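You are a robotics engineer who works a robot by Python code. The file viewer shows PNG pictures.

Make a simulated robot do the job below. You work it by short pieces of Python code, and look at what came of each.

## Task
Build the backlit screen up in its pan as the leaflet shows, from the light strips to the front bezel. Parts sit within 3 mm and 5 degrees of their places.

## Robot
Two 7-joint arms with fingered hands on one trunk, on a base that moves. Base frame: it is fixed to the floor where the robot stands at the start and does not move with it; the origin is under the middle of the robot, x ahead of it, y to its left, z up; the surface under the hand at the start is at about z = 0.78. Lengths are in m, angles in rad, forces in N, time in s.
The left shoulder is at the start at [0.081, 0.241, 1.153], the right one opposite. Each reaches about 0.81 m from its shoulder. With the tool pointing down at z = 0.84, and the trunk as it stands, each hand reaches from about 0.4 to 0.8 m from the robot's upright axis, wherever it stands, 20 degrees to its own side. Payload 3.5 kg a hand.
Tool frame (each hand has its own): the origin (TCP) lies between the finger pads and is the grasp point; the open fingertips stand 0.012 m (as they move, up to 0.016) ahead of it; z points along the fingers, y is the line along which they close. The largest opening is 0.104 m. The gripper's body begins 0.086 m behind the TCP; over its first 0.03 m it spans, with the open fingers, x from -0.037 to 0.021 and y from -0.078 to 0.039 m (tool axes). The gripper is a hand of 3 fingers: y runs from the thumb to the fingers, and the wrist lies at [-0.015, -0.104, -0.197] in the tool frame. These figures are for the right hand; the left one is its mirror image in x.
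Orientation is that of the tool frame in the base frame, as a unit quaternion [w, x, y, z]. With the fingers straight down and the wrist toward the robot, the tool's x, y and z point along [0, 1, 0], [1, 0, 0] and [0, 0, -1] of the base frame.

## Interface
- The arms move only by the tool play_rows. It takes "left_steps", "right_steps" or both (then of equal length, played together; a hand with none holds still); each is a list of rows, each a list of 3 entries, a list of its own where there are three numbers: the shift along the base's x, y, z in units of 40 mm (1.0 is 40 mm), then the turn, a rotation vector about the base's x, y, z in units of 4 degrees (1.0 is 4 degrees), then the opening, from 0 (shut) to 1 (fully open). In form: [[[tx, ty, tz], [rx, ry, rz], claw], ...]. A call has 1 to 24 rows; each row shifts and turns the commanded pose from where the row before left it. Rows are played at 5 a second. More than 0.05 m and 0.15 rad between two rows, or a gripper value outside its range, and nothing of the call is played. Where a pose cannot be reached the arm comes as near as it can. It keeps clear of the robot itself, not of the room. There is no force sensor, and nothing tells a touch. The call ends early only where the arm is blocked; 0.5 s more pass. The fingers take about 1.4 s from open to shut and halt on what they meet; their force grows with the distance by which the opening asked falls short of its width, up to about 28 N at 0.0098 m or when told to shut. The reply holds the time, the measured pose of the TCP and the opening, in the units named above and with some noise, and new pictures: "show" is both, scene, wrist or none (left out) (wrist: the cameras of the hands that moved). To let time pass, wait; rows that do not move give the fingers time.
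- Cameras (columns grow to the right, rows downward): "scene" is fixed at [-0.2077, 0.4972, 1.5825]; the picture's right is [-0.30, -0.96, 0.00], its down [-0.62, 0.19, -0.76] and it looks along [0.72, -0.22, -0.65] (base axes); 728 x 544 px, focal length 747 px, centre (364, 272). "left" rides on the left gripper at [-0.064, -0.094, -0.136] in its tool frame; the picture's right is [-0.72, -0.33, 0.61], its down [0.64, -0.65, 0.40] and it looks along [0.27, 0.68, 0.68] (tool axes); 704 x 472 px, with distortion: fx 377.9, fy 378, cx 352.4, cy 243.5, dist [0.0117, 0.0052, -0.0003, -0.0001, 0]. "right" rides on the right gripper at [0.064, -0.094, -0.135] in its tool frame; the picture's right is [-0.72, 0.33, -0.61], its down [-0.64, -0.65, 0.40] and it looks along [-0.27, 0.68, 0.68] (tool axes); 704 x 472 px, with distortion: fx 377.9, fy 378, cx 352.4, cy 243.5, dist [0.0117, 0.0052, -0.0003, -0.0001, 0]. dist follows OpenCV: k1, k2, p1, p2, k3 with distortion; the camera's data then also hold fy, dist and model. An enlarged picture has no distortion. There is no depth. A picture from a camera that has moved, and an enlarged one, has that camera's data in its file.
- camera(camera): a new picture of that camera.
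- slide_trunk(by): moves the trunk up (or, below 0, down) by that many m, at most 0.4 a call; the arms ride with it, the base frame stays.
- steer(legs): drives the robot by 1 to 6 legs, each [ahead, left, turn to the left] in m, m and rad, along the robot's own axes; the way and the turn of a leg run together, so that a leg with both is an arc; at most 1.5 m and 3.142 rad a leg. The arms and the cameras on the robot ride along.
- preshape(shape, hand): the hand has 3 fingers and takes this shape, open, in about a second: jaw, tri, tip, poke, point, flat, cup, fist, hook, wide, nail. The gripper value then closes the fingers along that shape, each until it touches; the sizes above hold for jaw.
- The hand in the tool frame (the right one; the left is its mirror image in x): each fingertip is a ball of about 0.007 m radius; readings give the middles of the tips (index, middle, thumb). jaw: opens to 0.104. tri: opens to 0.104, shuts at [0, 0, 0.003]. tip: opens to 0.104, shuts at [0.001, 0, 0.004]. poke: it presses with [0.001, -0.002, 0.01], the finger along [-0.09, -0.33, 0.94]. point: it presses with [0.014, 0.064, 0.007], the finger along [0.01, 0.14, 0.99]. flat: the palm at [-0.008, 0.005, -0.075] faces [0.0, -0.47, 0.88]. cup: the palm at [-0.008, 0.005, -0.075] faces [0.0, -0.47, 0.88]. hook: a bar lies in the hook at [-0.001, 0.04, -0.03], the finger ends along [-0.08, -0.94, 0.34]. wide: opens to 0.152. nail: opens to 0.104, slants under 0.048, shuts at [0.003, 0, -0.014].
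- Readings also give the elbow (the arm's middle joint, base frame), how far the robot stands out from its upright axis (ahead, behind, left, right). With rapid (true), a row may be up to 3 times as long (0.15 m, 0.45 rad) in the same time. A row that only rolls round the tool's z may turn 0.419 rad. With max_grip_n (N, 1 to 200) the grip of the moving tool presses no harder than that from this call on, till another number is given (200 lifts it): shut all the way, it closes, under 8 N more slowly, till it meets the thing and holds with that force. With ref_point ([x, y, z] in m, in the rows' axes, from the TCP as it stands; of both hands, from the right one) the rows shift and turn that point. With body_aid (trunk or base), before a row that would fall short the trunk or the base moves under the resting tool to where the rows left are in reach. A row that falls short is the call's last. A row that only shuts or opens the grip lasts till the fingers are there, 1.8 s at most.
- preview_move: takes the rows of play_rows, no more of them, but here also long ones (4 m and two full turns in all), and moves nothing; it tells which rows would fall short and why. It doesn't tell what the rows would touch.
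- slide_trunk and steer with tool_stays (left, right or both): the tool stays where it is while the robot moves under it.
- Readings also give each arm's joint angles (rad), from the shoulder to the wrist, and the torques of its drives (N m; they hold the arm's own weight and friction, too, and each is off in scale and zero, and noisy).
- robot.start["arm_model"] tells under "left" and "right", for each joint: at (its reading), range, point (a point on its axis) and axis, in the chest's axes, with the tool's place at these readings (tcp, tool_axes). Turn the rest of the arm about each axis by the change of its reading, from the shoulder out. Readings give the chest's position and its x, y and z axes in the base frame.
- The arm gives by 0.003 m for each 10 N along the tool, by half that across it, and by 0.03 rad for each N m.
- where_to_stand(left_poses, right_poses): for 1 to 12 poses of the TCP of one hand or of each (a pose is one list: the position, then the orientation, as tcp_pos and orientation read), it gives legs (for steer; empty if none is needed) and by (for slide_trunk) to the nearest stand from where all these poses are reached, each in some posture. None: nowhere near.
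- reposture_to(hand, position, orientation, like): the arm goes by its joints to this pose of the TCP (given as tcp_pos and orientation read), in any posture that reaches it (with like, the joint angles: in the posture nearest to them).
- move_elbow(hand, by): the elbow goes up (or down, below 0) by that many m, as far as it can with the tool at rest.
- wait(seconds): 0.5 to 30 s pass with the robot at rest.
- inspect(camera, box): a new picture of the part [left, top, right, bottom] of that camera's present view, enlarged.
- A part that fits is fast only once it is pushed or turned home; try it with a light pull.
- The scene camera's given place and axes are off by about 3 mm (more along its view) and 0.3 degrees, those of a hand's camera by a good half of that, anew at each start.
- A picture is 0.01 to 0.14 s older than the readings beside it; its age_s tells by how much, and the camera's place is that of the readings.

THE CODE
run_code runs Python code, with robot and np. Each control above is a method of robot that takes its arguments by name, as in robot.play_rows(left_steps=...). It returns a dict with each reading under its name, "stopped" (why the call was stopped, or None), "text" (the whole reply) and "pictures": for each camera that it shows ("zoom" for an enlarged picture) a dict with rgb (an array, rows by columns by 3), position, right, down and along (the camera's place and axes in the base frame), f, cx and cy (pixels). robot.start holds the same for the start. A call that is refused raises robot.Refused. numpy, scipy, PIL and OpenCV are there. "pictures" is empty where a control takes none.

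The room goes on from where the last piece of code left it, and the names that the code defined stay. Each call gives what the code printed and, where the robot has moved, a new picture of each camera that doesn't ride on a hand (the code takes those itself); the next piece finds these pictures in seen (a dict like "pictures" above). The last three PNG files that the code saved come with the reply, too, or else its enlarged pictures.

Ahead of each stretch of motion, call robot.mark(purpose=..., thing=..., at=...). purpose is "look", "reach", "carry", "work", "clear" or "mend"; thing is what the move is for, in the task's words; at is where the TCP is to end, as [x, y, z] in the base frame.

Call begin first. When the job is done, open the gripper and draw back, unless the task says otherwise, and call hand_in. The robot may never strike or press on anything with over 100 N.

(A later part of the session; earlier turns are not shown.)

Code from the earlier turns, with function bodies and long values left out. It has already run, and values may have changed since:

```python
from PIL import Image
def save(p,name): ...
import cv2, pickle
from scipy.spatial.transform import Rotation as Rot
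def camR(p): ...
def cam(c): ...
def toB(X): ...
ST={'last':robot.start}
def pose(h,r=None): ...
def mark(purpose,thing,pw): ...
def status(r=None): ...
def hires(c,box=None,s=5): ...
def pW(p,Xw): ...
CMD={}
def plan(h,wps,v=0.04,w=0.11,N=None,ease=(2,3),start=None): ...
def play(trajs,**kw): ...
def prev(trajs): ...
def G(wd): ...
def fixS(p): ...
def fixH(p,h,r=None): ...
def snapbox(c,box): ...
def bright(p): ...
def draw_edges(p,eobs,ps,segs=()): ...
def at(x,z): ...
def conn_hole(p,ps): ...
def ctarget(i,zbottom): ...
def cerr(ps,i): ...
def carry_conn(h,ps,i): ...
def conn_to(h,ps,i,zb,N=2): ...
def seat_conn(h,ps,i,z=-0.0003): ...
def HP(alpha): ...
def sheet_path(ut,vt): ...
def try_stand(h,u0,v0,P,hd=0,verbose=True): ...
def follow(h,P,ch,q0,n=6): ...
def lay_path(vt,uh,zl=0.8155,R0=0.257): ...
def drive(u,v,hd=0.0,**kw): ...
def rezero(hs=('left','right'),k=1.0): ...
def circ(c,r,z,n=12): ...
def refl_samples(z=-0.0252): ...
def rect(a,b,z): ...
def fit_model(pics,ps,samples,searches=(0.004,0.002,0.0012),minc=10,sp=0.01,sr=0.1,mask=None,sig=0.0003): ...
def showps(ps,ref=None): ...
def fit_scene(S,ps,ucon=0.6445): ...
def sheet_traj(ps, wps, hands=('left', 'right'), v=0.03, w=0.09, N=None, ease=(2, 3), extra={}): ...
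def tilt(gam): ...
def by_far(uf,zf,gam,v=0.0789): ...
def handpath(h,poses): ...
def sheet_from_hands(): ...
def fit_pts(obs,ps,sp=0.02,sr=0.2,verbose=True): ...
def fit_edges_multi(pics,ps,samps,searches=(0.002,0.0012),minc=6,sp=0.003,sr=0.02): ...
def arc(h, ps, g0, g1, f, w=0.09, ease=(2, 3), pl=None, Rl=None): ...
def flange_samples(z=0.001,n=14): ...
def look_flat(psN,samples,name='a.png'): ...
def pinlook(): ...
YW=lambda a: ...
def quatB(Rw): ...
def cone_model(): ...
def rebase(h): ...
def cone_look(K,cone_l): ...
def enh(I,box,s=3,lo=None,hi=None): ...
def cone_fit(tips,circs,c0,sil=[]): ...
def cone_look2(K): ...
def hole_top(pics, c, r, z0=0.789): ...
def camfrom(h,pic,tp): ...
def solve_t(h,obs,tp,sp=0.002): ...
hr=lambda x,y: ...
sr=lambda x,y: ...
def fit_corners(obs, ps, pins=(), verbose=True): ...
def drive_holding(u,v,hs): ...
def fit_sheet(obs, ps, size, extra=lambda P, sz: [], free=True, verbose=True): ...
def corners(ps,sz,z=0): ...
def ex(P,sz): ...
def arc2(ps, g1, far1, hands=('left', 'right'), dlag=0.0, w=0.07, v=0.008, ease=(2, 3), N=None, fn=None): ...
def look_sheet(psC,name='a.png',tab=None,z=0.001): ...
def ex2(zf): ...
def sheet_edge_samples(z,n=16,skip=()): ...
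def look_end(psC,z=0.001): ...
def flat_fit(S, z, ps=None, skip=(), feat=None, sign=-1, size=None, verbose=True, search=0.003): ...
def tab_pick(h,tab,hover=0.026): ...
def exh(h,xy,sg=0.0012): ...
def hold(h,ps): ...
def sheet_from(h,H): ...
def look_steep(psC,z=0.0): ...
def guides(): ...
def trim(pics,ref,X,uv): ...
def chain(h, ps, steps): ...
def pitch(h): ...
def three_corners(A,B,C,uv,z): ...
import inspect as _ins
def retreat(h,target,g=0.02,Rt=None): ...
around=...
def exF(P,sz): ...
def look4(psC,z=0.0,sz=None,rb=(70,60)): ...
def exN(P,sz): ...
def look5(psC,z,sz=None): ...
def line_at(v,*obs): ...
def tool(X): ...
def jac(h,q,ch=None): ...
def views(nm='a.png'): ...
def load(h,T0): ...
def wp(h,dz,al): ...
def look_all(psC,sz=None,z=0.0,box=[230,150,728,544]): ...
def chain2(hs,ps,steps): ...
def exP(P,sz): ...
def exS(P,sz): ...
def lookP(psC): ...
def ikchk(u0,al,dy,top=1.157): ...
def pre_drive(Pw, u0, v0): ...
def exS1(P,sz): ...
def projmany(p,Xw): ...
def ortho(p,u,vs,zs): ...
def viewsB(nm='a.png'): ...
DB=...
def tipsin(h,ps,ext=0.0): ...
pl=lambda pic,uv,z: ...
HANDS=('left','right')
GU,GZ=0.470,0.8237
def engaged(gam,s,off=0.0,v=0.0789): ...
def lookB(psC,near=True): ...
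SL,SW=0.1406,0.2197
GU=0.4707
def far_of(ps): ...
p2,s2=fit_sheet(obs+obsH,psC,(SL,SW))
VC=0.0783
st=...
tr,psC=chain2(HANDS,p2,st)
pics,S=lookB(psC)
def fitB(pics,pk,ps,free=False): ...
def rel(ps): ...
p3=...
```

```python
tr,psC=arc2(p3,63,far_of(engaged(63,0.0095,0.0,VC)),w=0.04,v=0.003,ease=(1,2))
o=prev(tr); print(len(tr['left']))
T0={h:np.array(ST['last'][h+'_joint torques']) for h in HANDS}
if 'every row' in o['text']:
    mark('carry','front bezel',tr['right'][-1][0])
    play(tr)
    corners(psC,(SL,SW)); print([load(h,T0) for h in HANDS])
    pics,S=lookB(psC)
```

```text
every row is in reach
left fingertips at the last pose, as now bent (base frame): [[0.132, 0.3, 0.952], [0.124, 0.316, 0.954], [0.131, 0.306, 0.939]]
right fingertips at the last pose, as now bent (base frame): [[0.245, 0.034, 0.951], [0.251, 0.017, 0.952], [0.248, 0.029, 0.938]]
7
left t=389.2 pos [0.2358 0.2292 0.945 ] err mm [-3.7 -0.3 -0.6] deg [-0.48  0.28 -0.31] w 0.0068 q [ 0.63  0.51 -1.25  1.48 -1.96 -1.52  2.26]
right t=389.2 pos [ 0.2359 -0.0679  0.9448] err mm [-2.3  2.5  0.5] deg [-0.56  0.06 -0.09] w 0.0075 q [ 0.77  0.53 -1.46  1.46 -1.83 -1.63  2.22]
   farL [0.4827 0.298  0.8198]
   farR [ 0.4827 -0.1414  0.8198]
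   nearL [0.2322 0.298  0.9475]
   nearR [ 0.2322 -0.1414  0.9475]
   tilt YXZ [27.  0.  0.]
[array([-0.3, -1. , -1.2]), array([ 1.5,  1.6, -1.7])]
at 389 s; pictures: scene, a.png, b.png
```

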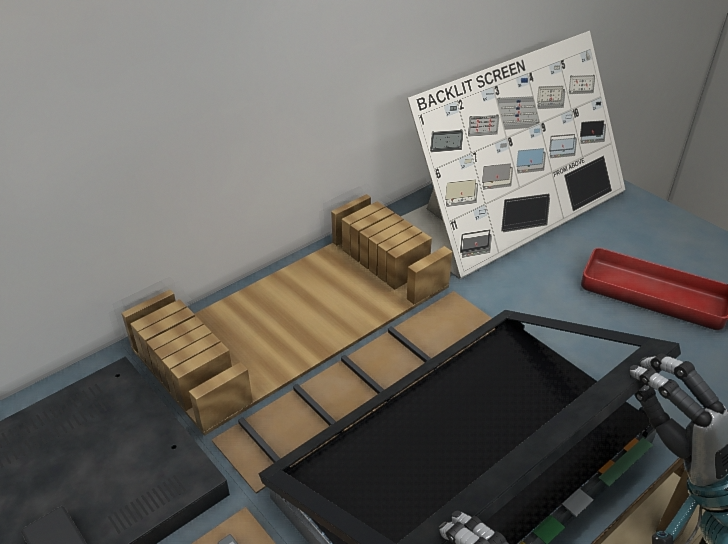

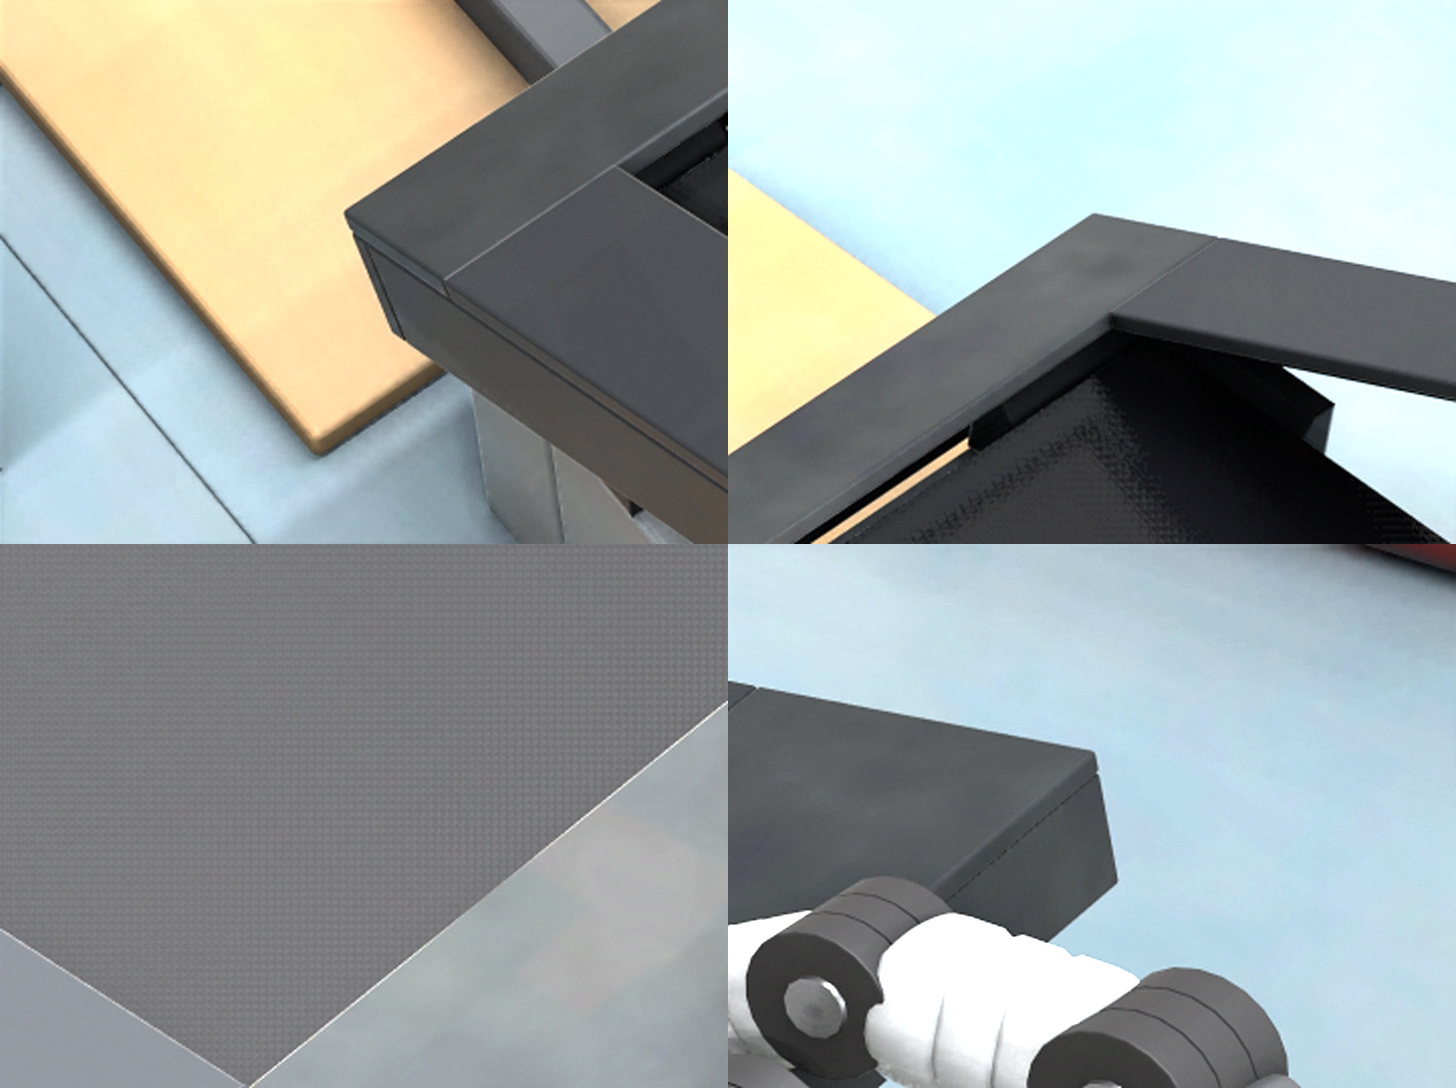

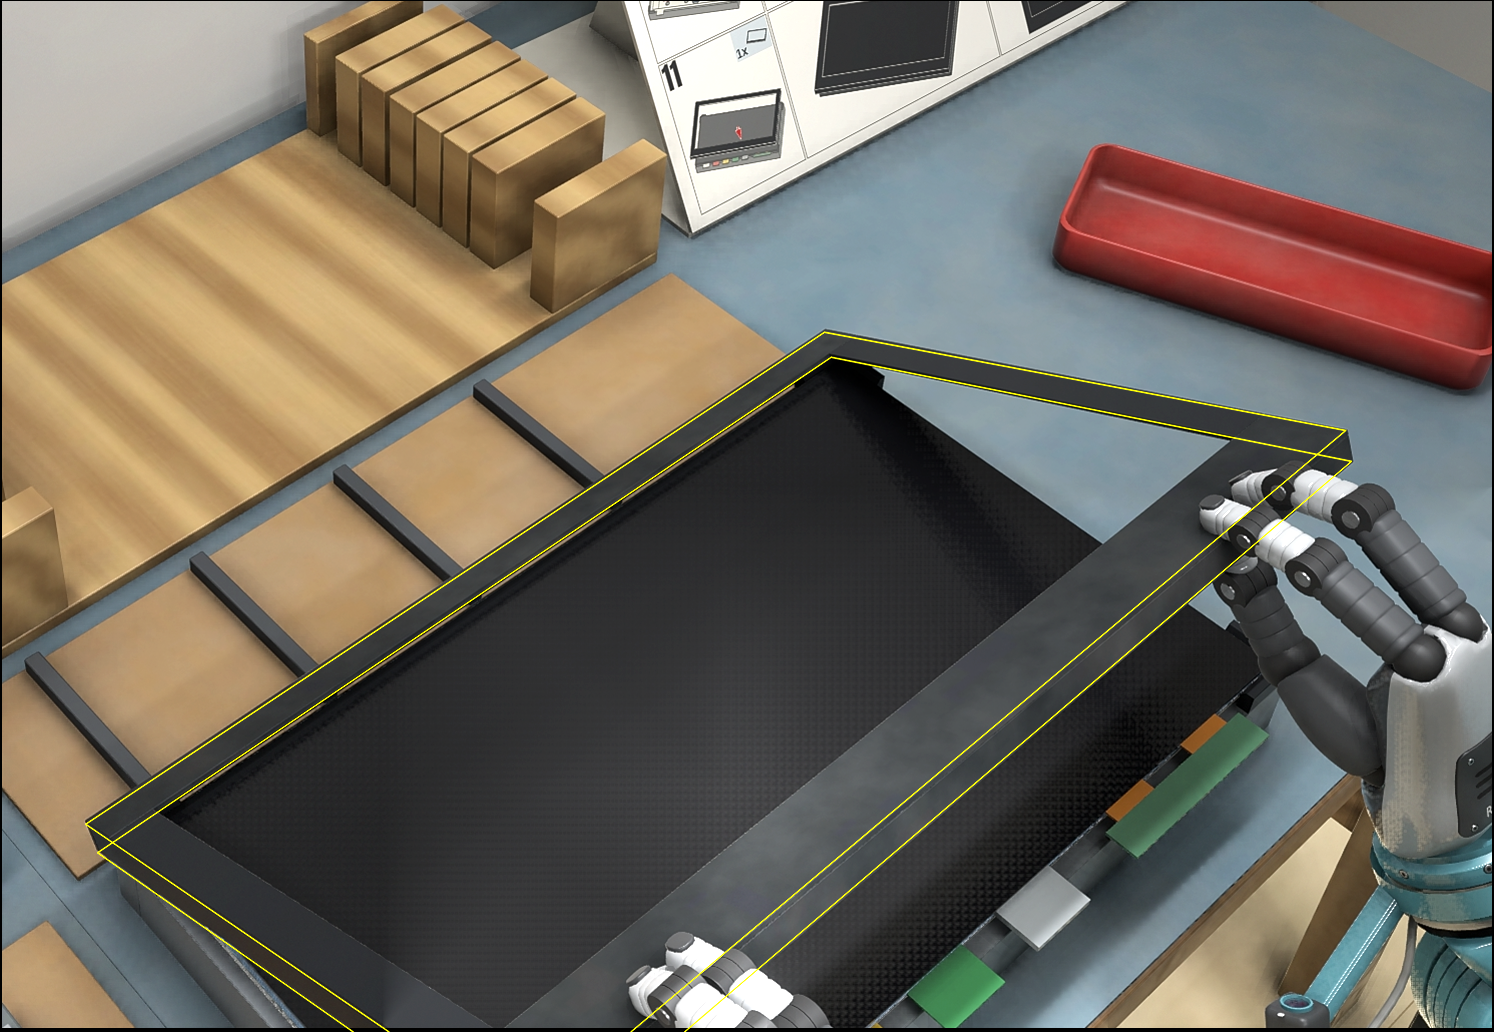

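```python
p4=fitB(pics,{0:[(0,(344,210)),(-DB,(393,333))],1:[(0,(1093,213))],3:[(0,(1095,749)),(-DB,(1119,882))]},psC)
corners(p4,(SL,SW)); rel(p4)
for h in HANDS: print(h,tipsin(h,p4,0.002), pitch(h))
V=viewsB()
Image.fromarray(np.hstack([cam('left')['rgb'],cam('right')['rgb']])).save('b.png')
```

```text
res sigma [ 0.2  1.3 -0.3 -1.3  0.   0.1  0.3  1.3 -0.2 -1.4] size [0.1406 0.2197]
   farL [0.4826 0.2979 0.8217]
   farR [ 0.4824 -0.1415  0.8219]
   nearL [0.2315 0.2981 0.9481]
   nearR [ 0.2312 -0.1413  0.9484]
   tilt YXZ [26.72 -0.02 -0.04]
L s 8.6 off 1.5 side gap 1.6
R s 8.3 off 1.7 side gap 1.8
left [[  4.7 145.9   7.6]
 [  3.1 163.2   7.8]
 [ 12.2 151.2  -4. ]] 104.81547922763244
right [[   5.4 -140.2    7.2]
 [   3.2 -158.9    7.6]
 [  11.4 -146.2   -4.1]] 104.81547922763244
at 389 s; pictures: a.png, b.png
```

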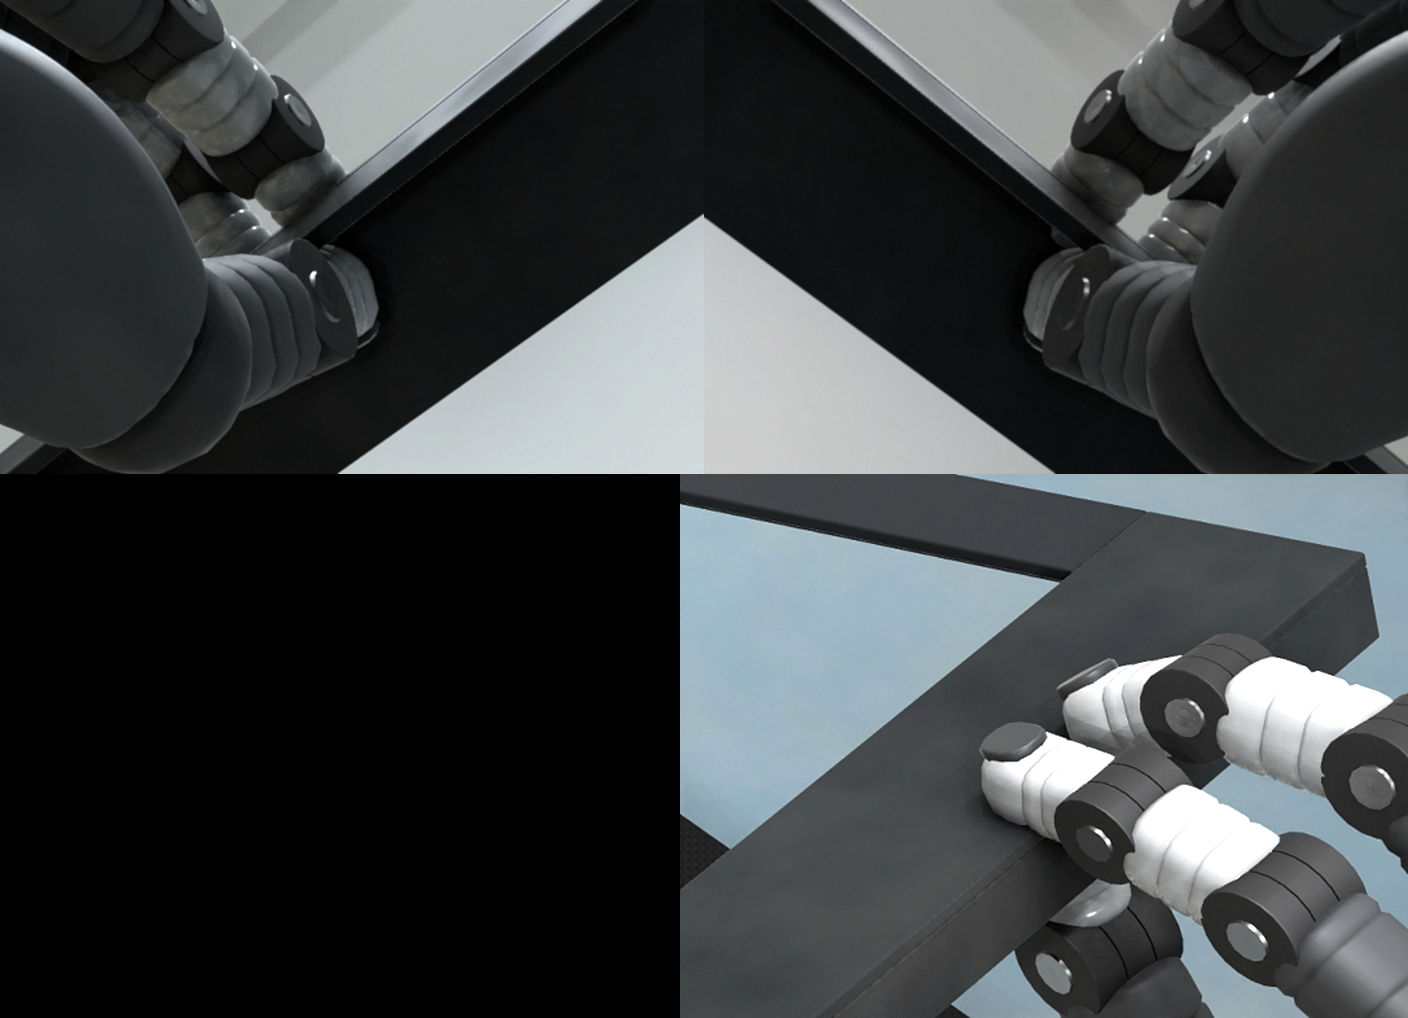

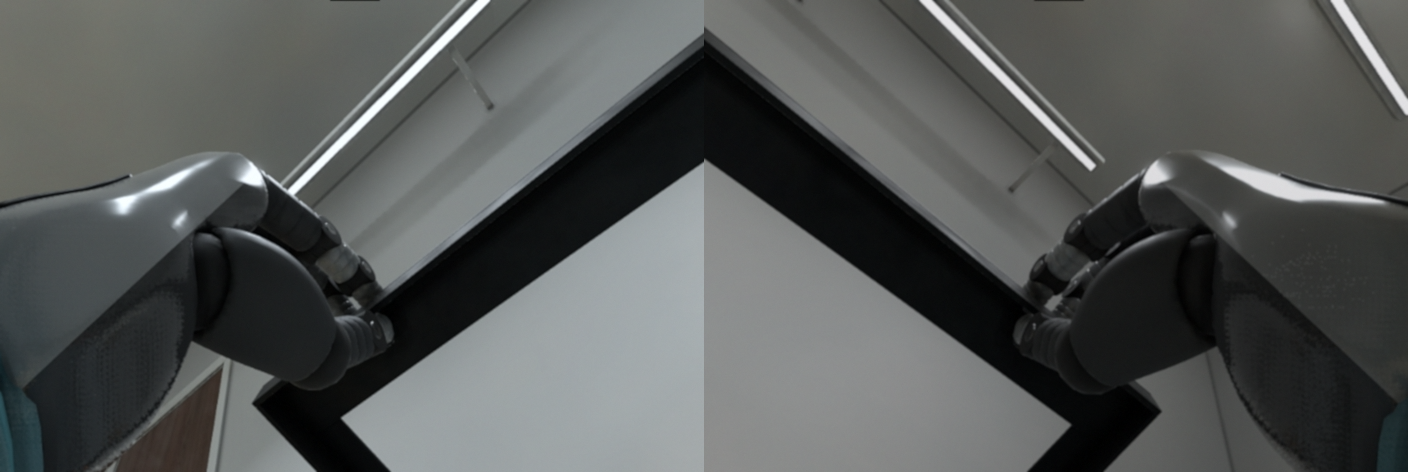

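```python
def inB(ps,x,v,z,dl):
    # TCP pose from bezel coordinates (x from the near outer face), hand unpitched by dl degrees against the bezel
    p=ps[0]+ps[1]@np.array([x-SL,v-VC,z]); g=90-Rot.from_matrix(ps[1]).as_euler('YXZ',degrees=True)[0]
    return p,HP(g-dl)
pT,RT=inB(p4,0.001,0.008,-0.006,13)
print(pT,CMD['right'][0],np.round(HP(50),3),np.round(CMD['right'][1],3))
p,R=CMD['right']
tr0=[(p,R,G(0.030))]
tr1=plan('right',[(pT,RT,G(0.030))],v=0.02,w=0.10,ease=(2,3),start=tr0[0])
o=prev({'right':tr0+tr1}); print(len(tr1))
```

```text
[0.2295 0.0081 0.9425] [ 0.2382 -0.0704  0.9443] [[ 0.     0.643  0.766]
 [ 1.     0.     0.   ]
 [ 0.     0.766 -0.643]] [[ 0.003 -0.256  0.967]
 [ 1.    -0.003 -0.004]
 [ 0.004  0.967  0.256]]
every row is in reach
right fingertips at the last pose, as now bent (base frame): [[0.211, 0.107, 0.945], [0.218, 0.089, 0.947], [0.204, 0.097, 0.936]]
13
at 389 s; pictures: scene
```

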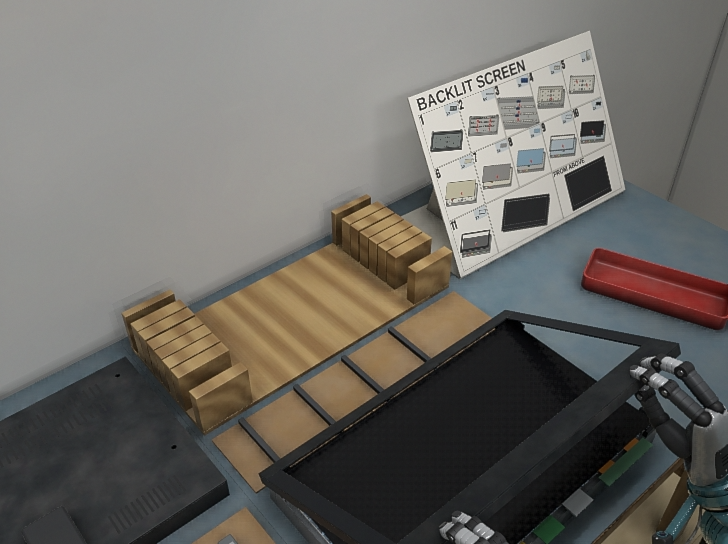

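```python
mark('reach','front bezel',pT)
play({'right':tr0})
print(tipsin('right',p4,0.002),tipsin('left',p4,0.002))
V=viewsB()
S=fixS(hires('scene',[230,200,728,544],3)); Image.fromarray(enh(draw_edges(S,[],p4,rect(SL,SW,0)+rect(SL,SW,-DB)),(0,0,1494,1032),1,0,200)).save('b.png')
```

```text
right t=390.6 pos [ 0.2363 -0.0706  0.9441] err mm [-1.9 -0.2 -0.2] deg [-0.59  0.02 -0.39] w 0.0307 q [ 0.77  0.53 -1.46  1.45 -1.83 -1.64  2.22]
[[  -3.8 -143.3   18.7]
 [  -3.2 -159.7   18.9]
 [  25.2 -149.2  -16. ]] [[  6.2 147.    9. ]
 [  4.7 164.3   9.2]
 [ 13.8 152.3  -2.5]]
at 391 s; pictures: scene, a.png, b.png
```

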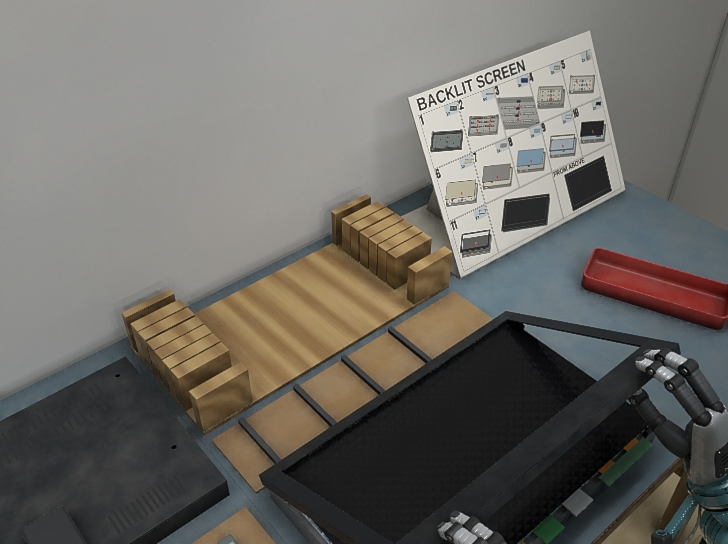

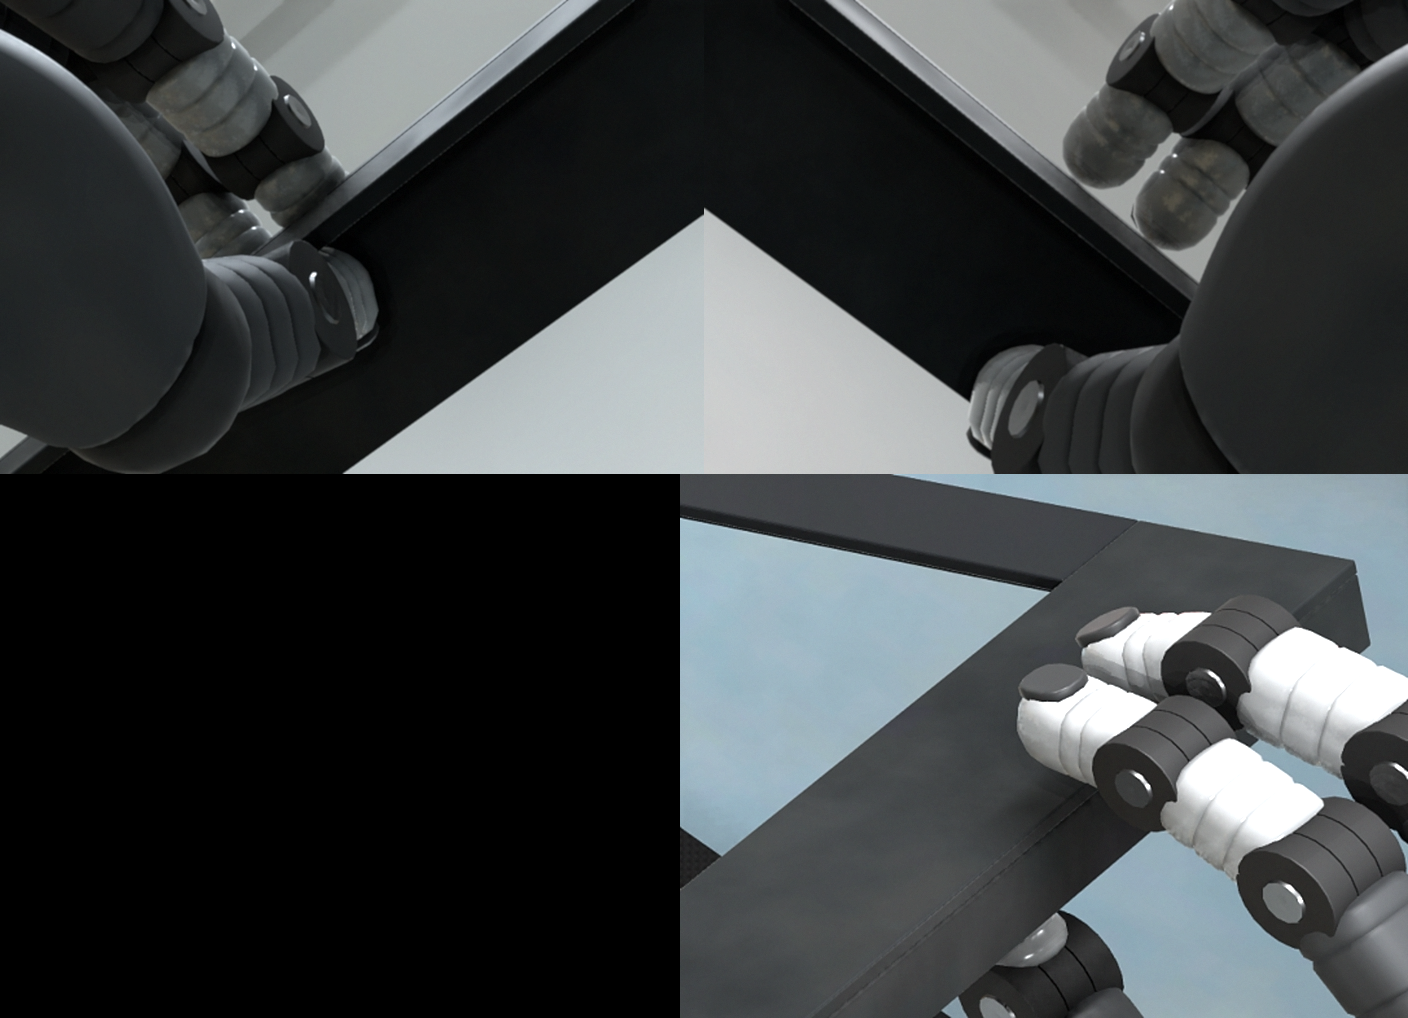

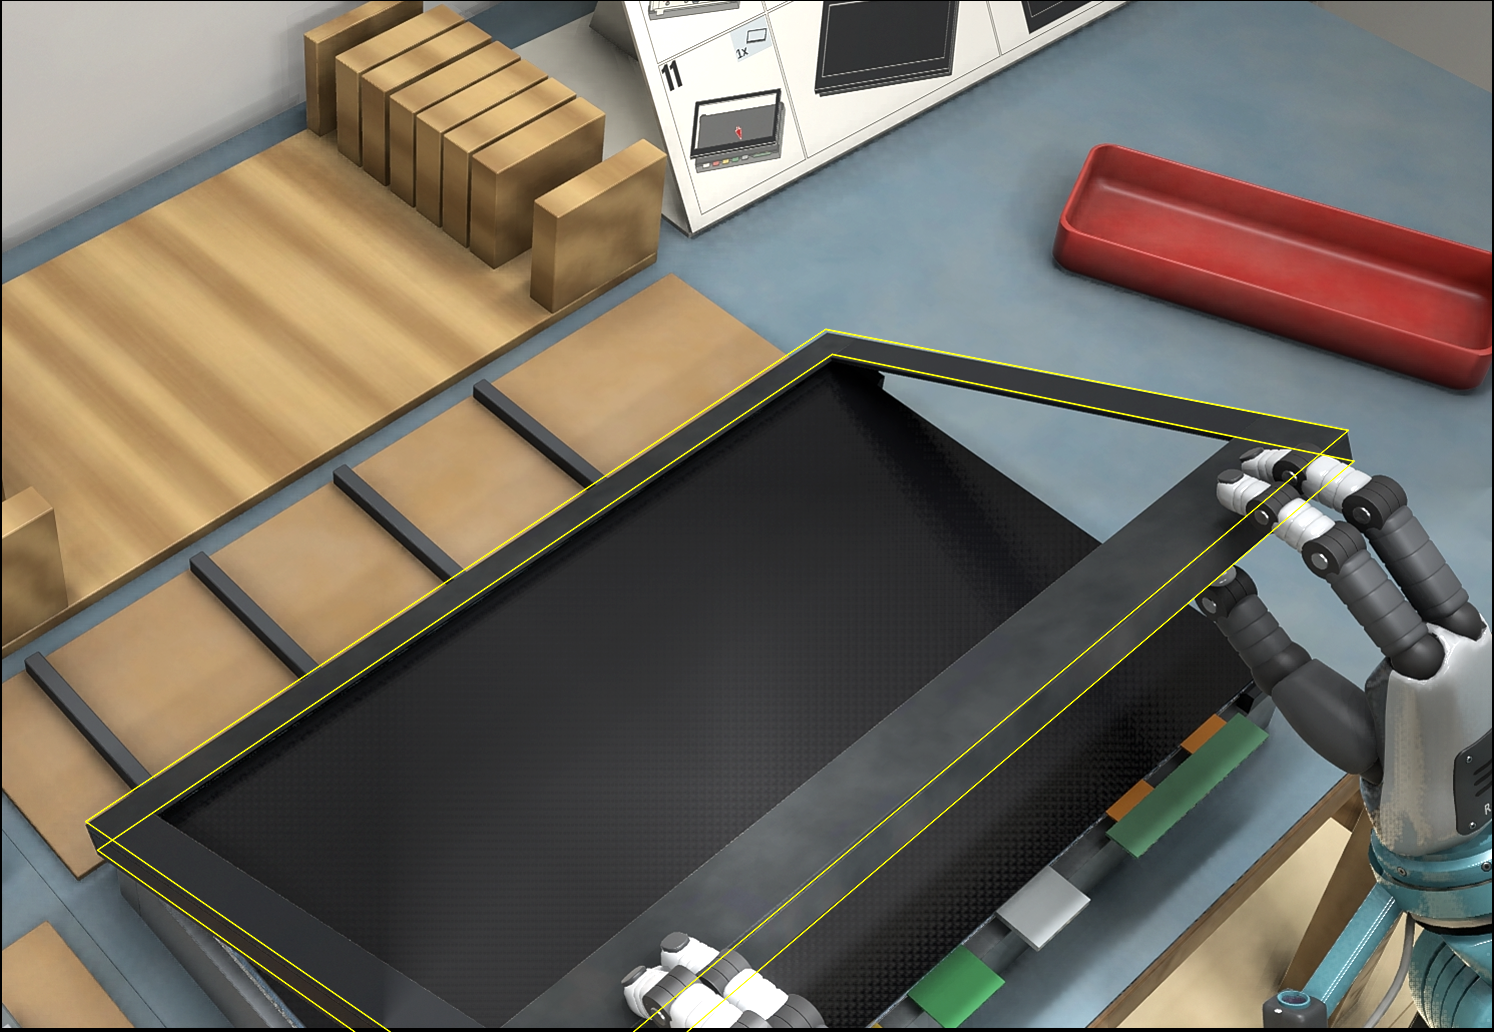

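```python
play({'right':tr1})
pics,S=lookB(p4)
V=viewsB('c.png')
print(tipsin('right',p4,0.002),tipsin('left',p4,0.002))
```

```text
right t=393.6 pos [0.2284 0.0105 0.9413] err mm [-1.1  2.4 -1.2] deg [-0.6   0.12  0.54] w 0.0309 q [ 0.8   0.48 -1.26  2.17 -0.71 -1.44  1.29]
[[ 11.  -62.   12.4]
 [ 11.7 -78.4  12.2]
 [ -0.5 -68.2 -31.2]] [[  6.2 147.    9. ]
 [  4.7 164.3   9.2]
 [ 13.8 152.3  -2.5]]
at 394 s; pictures: scene, a.png, b.png, c.png
```

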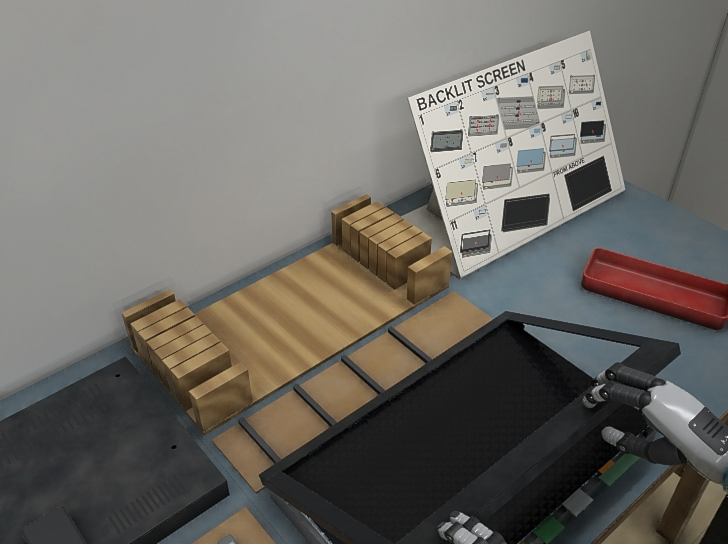

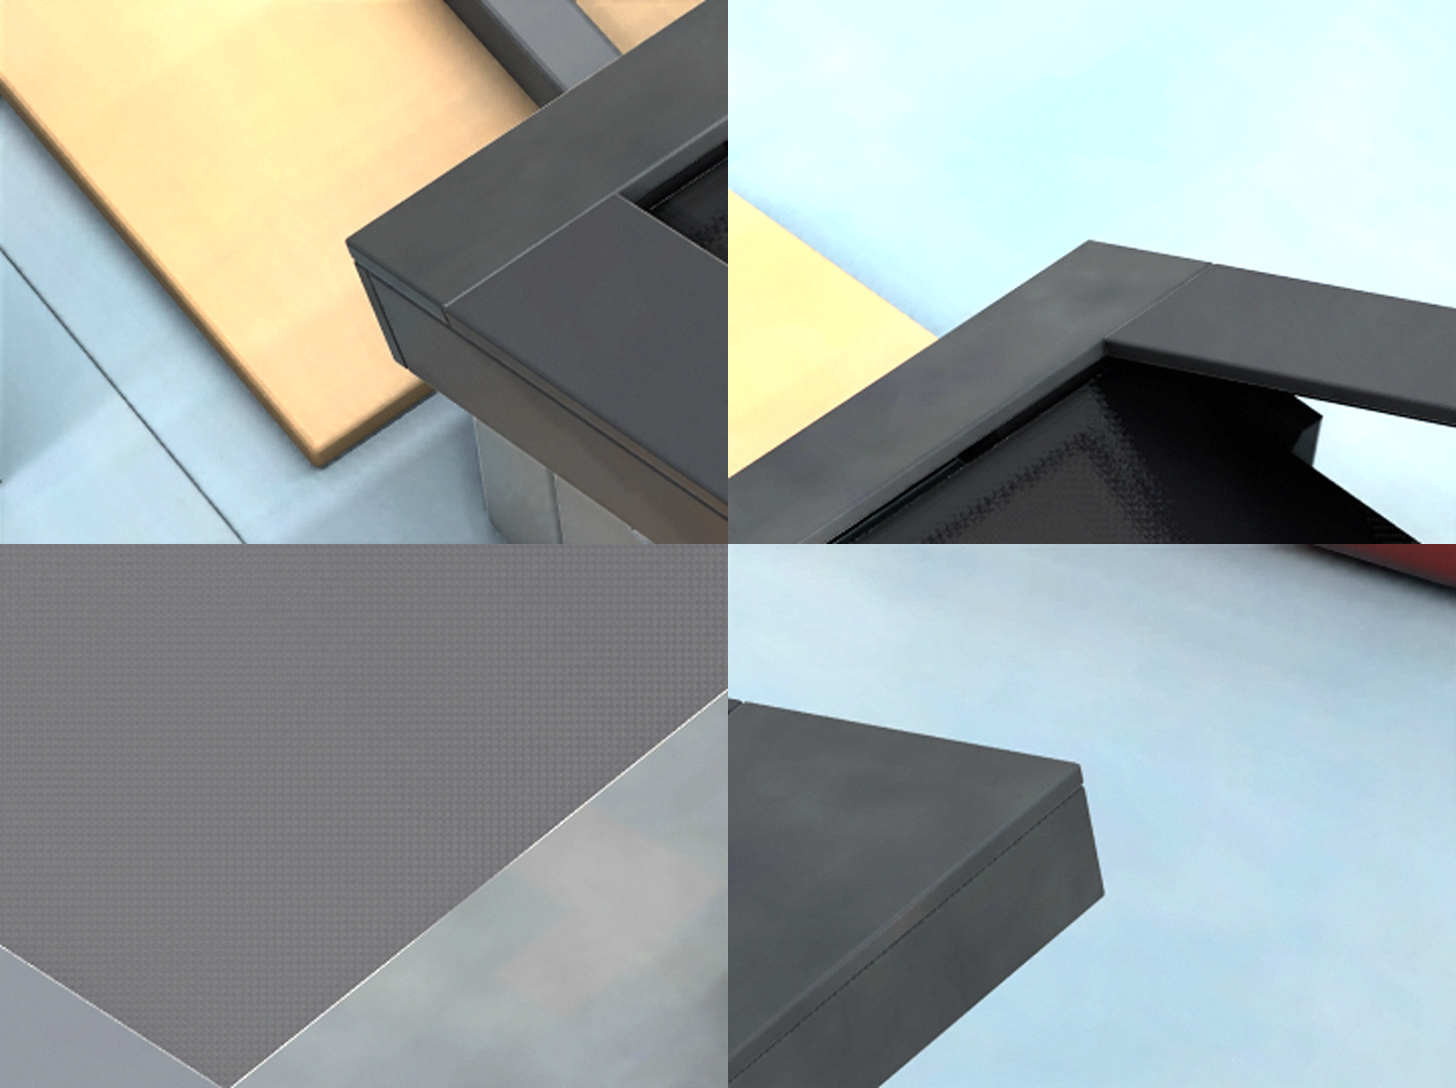

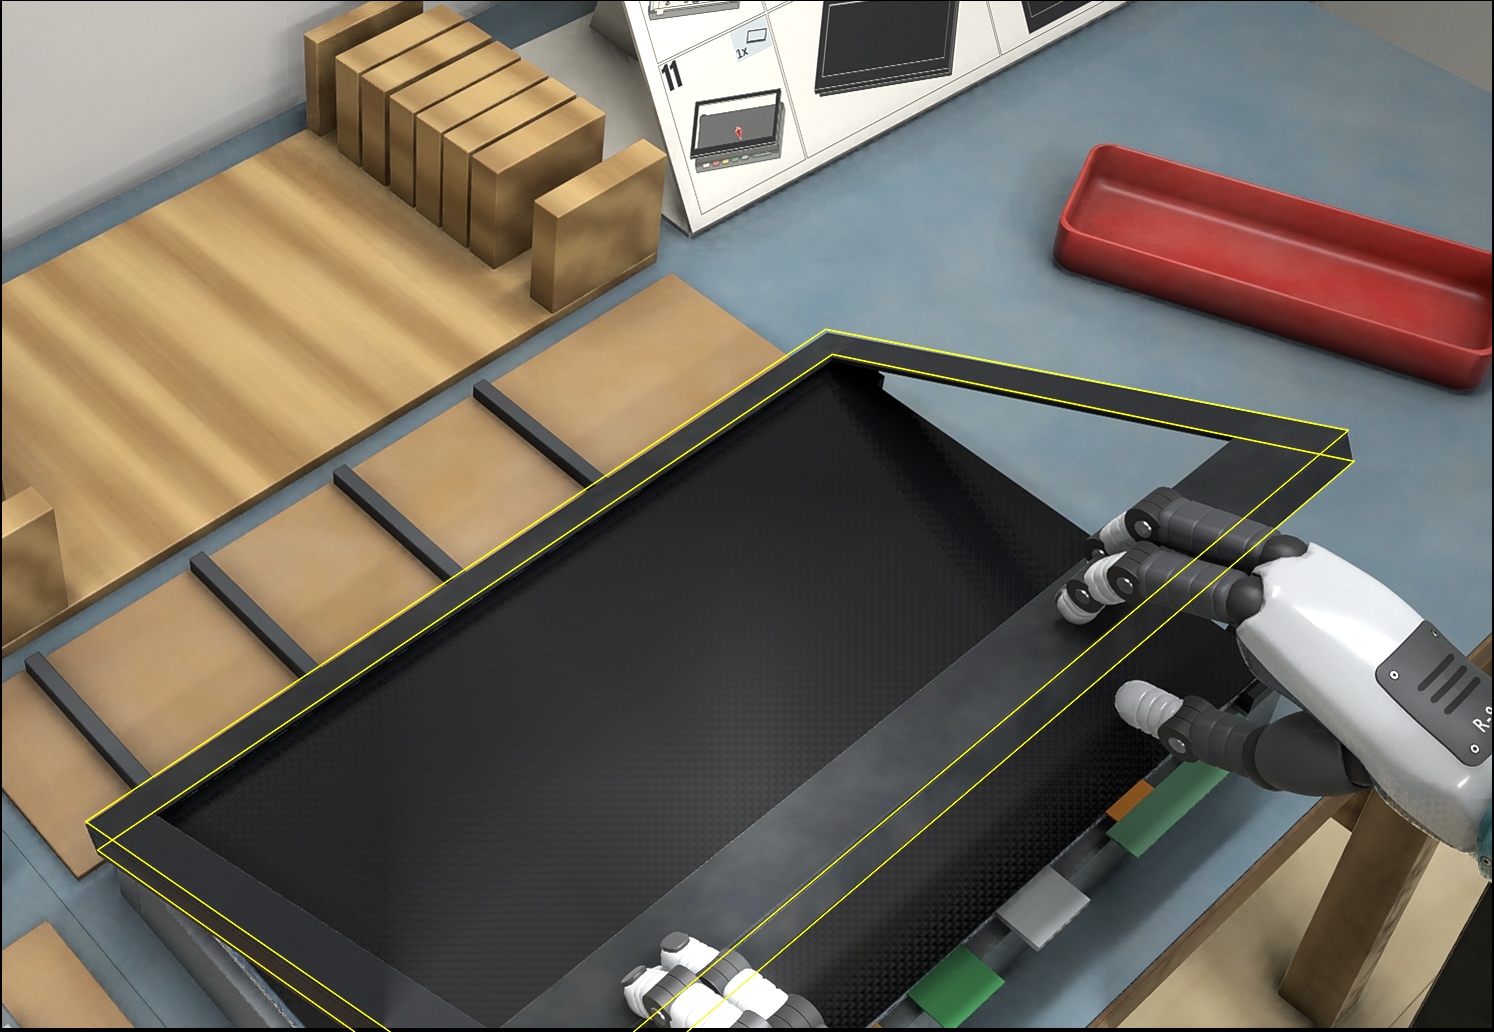

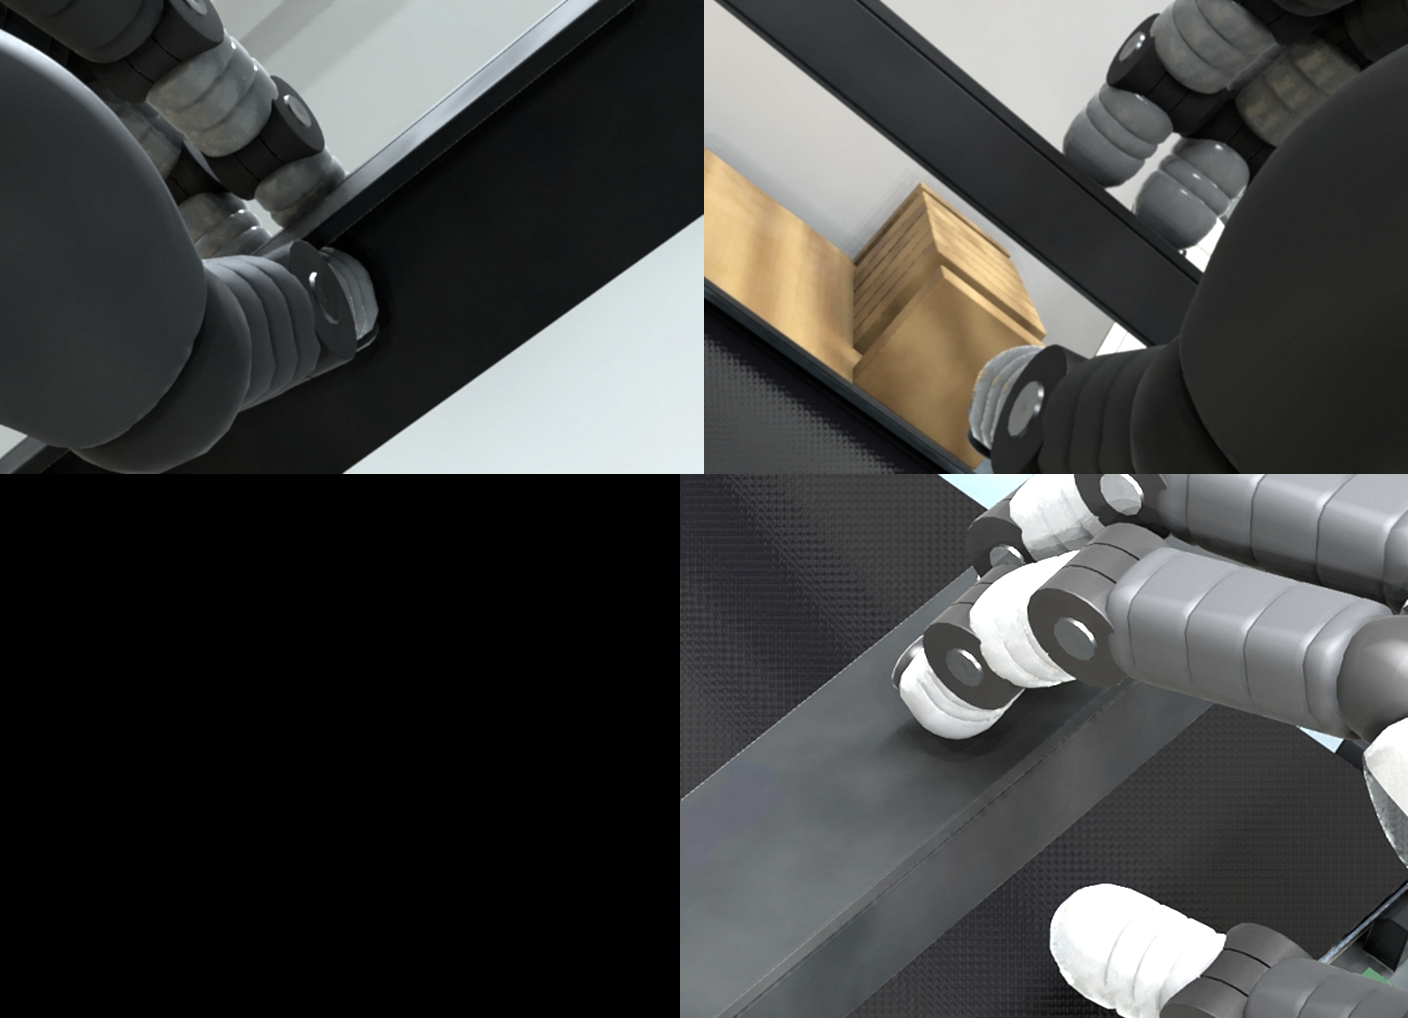

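```python
p5=fitB(pics,{0:[(0,(344,239)),(-DB,(395,362))],1:[(0,(1088,239))],3:[(0,(1080,764)),(-DB,(1105,895))]},p4)
corners(p5,(SL,SW)); rel(p5)
print(tipsin('right',p5,0.002),tipsin('left',p5,0.002))
segs=[((-SL,-0.2,0),(-SL,0.1,0)),((-SL,-0.2,-DB),(-SL,0.1,-DB))]
def drawtips(pic,h,ps,ext=0.002,lo=0,hi=200):
    I=draw_edges(pic,[],ps,segs); tp=pose(h)
    for t in ST['last'][h+'_fingertips']:
        X=tp[0]+tp[1]@(np.array(t)+[0,0,ext]); uv=pW(pic,X); r=0.007*pic['f']/(camR(pic)[2]@(toB(X)-pic['position']))
        cv2.circle(I,tuple(np.round(uv).astype(int)),int(r),(255,0,0),1)
    return I
a=around('scene',pose('right')[0],90,70); c=V[1]
Image.fromarray(np.hstack([enh(drawtips(a,'right',p5),(0,0,700,540),1,0,200),np.pad(enh(drawtips(c,'right',p5),(0,0,704,474),1,0,200),((0,66),(0,0),(0,0)))])).save('a.png')
```

```text
res sigma [ 0.4  1.3 -0.5 -1.3  0.   0.1  0.2  1.  -0.1 -1. ] size [0.1406 0.2197]
   farL [0.4828 0.298  0.8187]
   farR [ 0.4809 -0.1414  0.8207]
   nearL [0.2328 0.2997 0.9475]
   nearR [ 0.2309 -0.1397  0.9494]
   tilt YXZ [27.24 -0.12 -0.33]
L s 10.0 off -0.9 side gap 1.8
R s 7.5 off 0.0 side gap 1.6
[[ 10.9 -63.5  12. ]
 [ 11.6 -79.9  11.7]
 [ -0.2 -69.7 -31.8]] [[  5.1 145.4   8.9]
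 [  3.4 162.7   9.1]
 [ 12.7 150.8  -2.6]]
at 394 s; pictures: a.png
```

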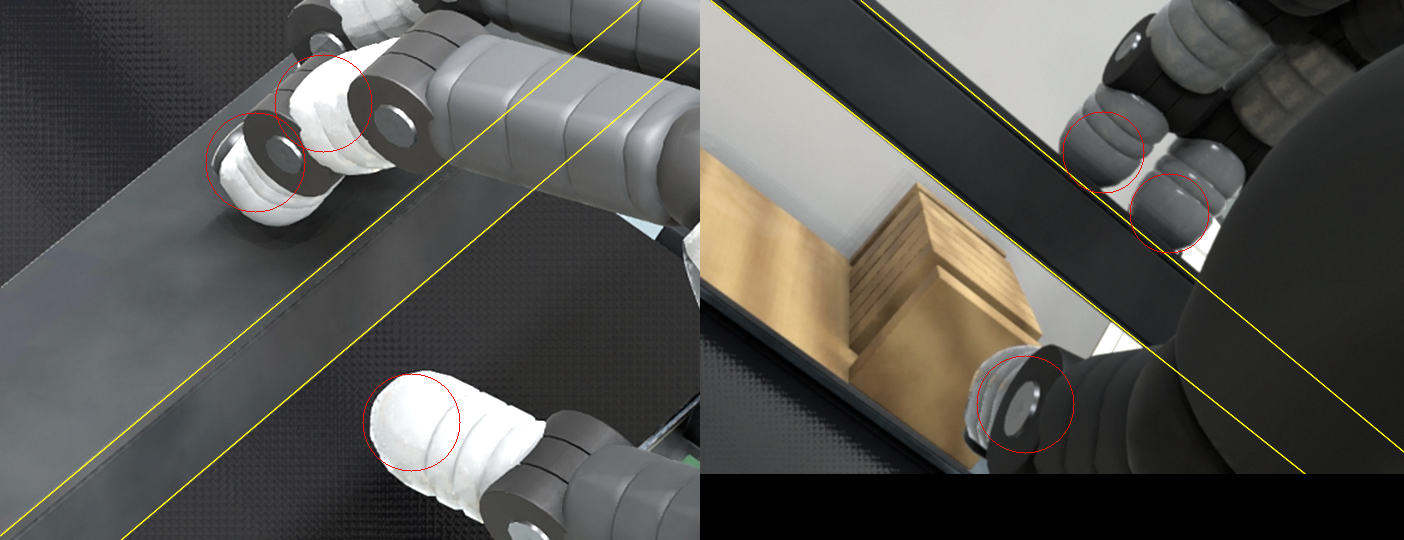

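```python
p,R=CMD['right']; pn=p+p5[1]@np.array([0.0017,0,0.0027])
mark('reach','front bezel',pn)
play({'right':[(pn,R,G(0.022)),(pn,R,0.0)]},max_grip_n=12)
print(tipsin('right',p5,0.002),tipsin('left',p5,0.002))
a=around('scene',pose('right')[0],90,70); c=fixH(snapbox('right',[240,230,400,390]),'right')
Image.fromarray(np.hstack([enh(drawtips(a,'right',p5),(0,0,700,540),1,0,200),np.pad(enh(drawtips(c,'right',p5),(0,0,704,474),1,0,200),((0,66),(0,0),(0,0)))])).save('a.png')
```

```text
right t=395.0 pos [0.2312 0.0106 0.9414] err mm [-1.   2.5 -2.7] deg [-0.6   0.12  0.54] w 0.0114 q [ 0.8   0.48 -1.25  2.16 -0.7  -1.44  1.29]
[[ 11.8 -63.6   4.6]
 [ 11.6 -80.3   5.3]
 [  4.4 -69.6 -22.7]] [[  6.5 143.5   7.4]
 [  3.9 163.6   8.4]
 [ 13.  151.1  -2.8]]
at 395 s; pictures: scene, a.png
```

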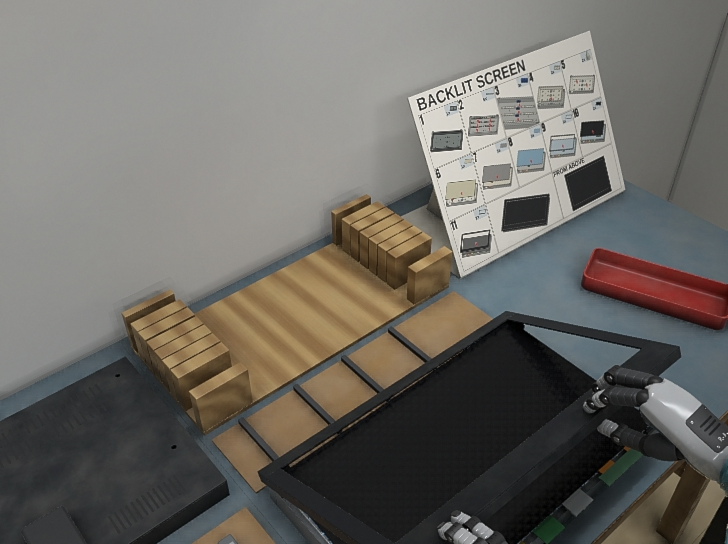

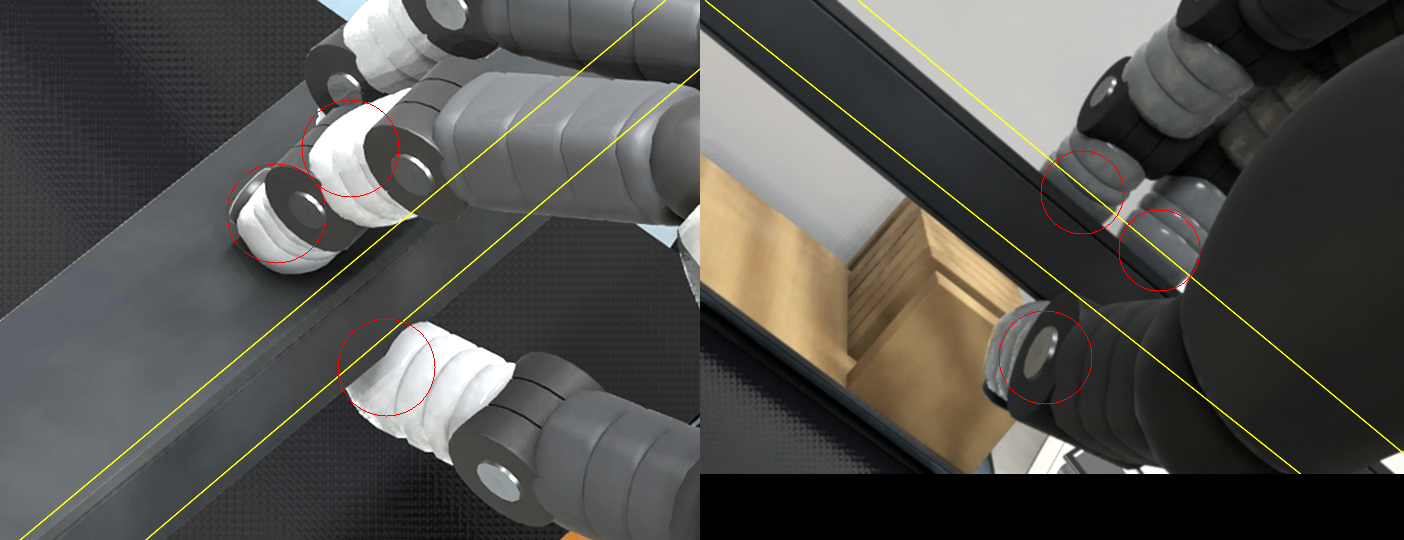

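```python
pics,S=lookB(p5); status()
```

```text
t 395.0 base [-0.2996  0.0809 -0.0115] chest [-0.2496, -0.0168, 1.1603]
left [0.2376 0.2307 0.9459] rot vs DOWN deg [  -0.8  -104.44   -0.02] w 0.0067 q [0.63, 0.513, -1.248, 1.475, -1.953, -1.52, 2.257]
right [0.2312 0.0106 0.9414] rot vs DOWN deg [ -0.32 -50.16   0.77] w 0.0114 q [0.803, 0.48, -1.255, 2.161, -0.702, -1.435, 1.29]
at 395 s; pictures: a.png, b.png
```

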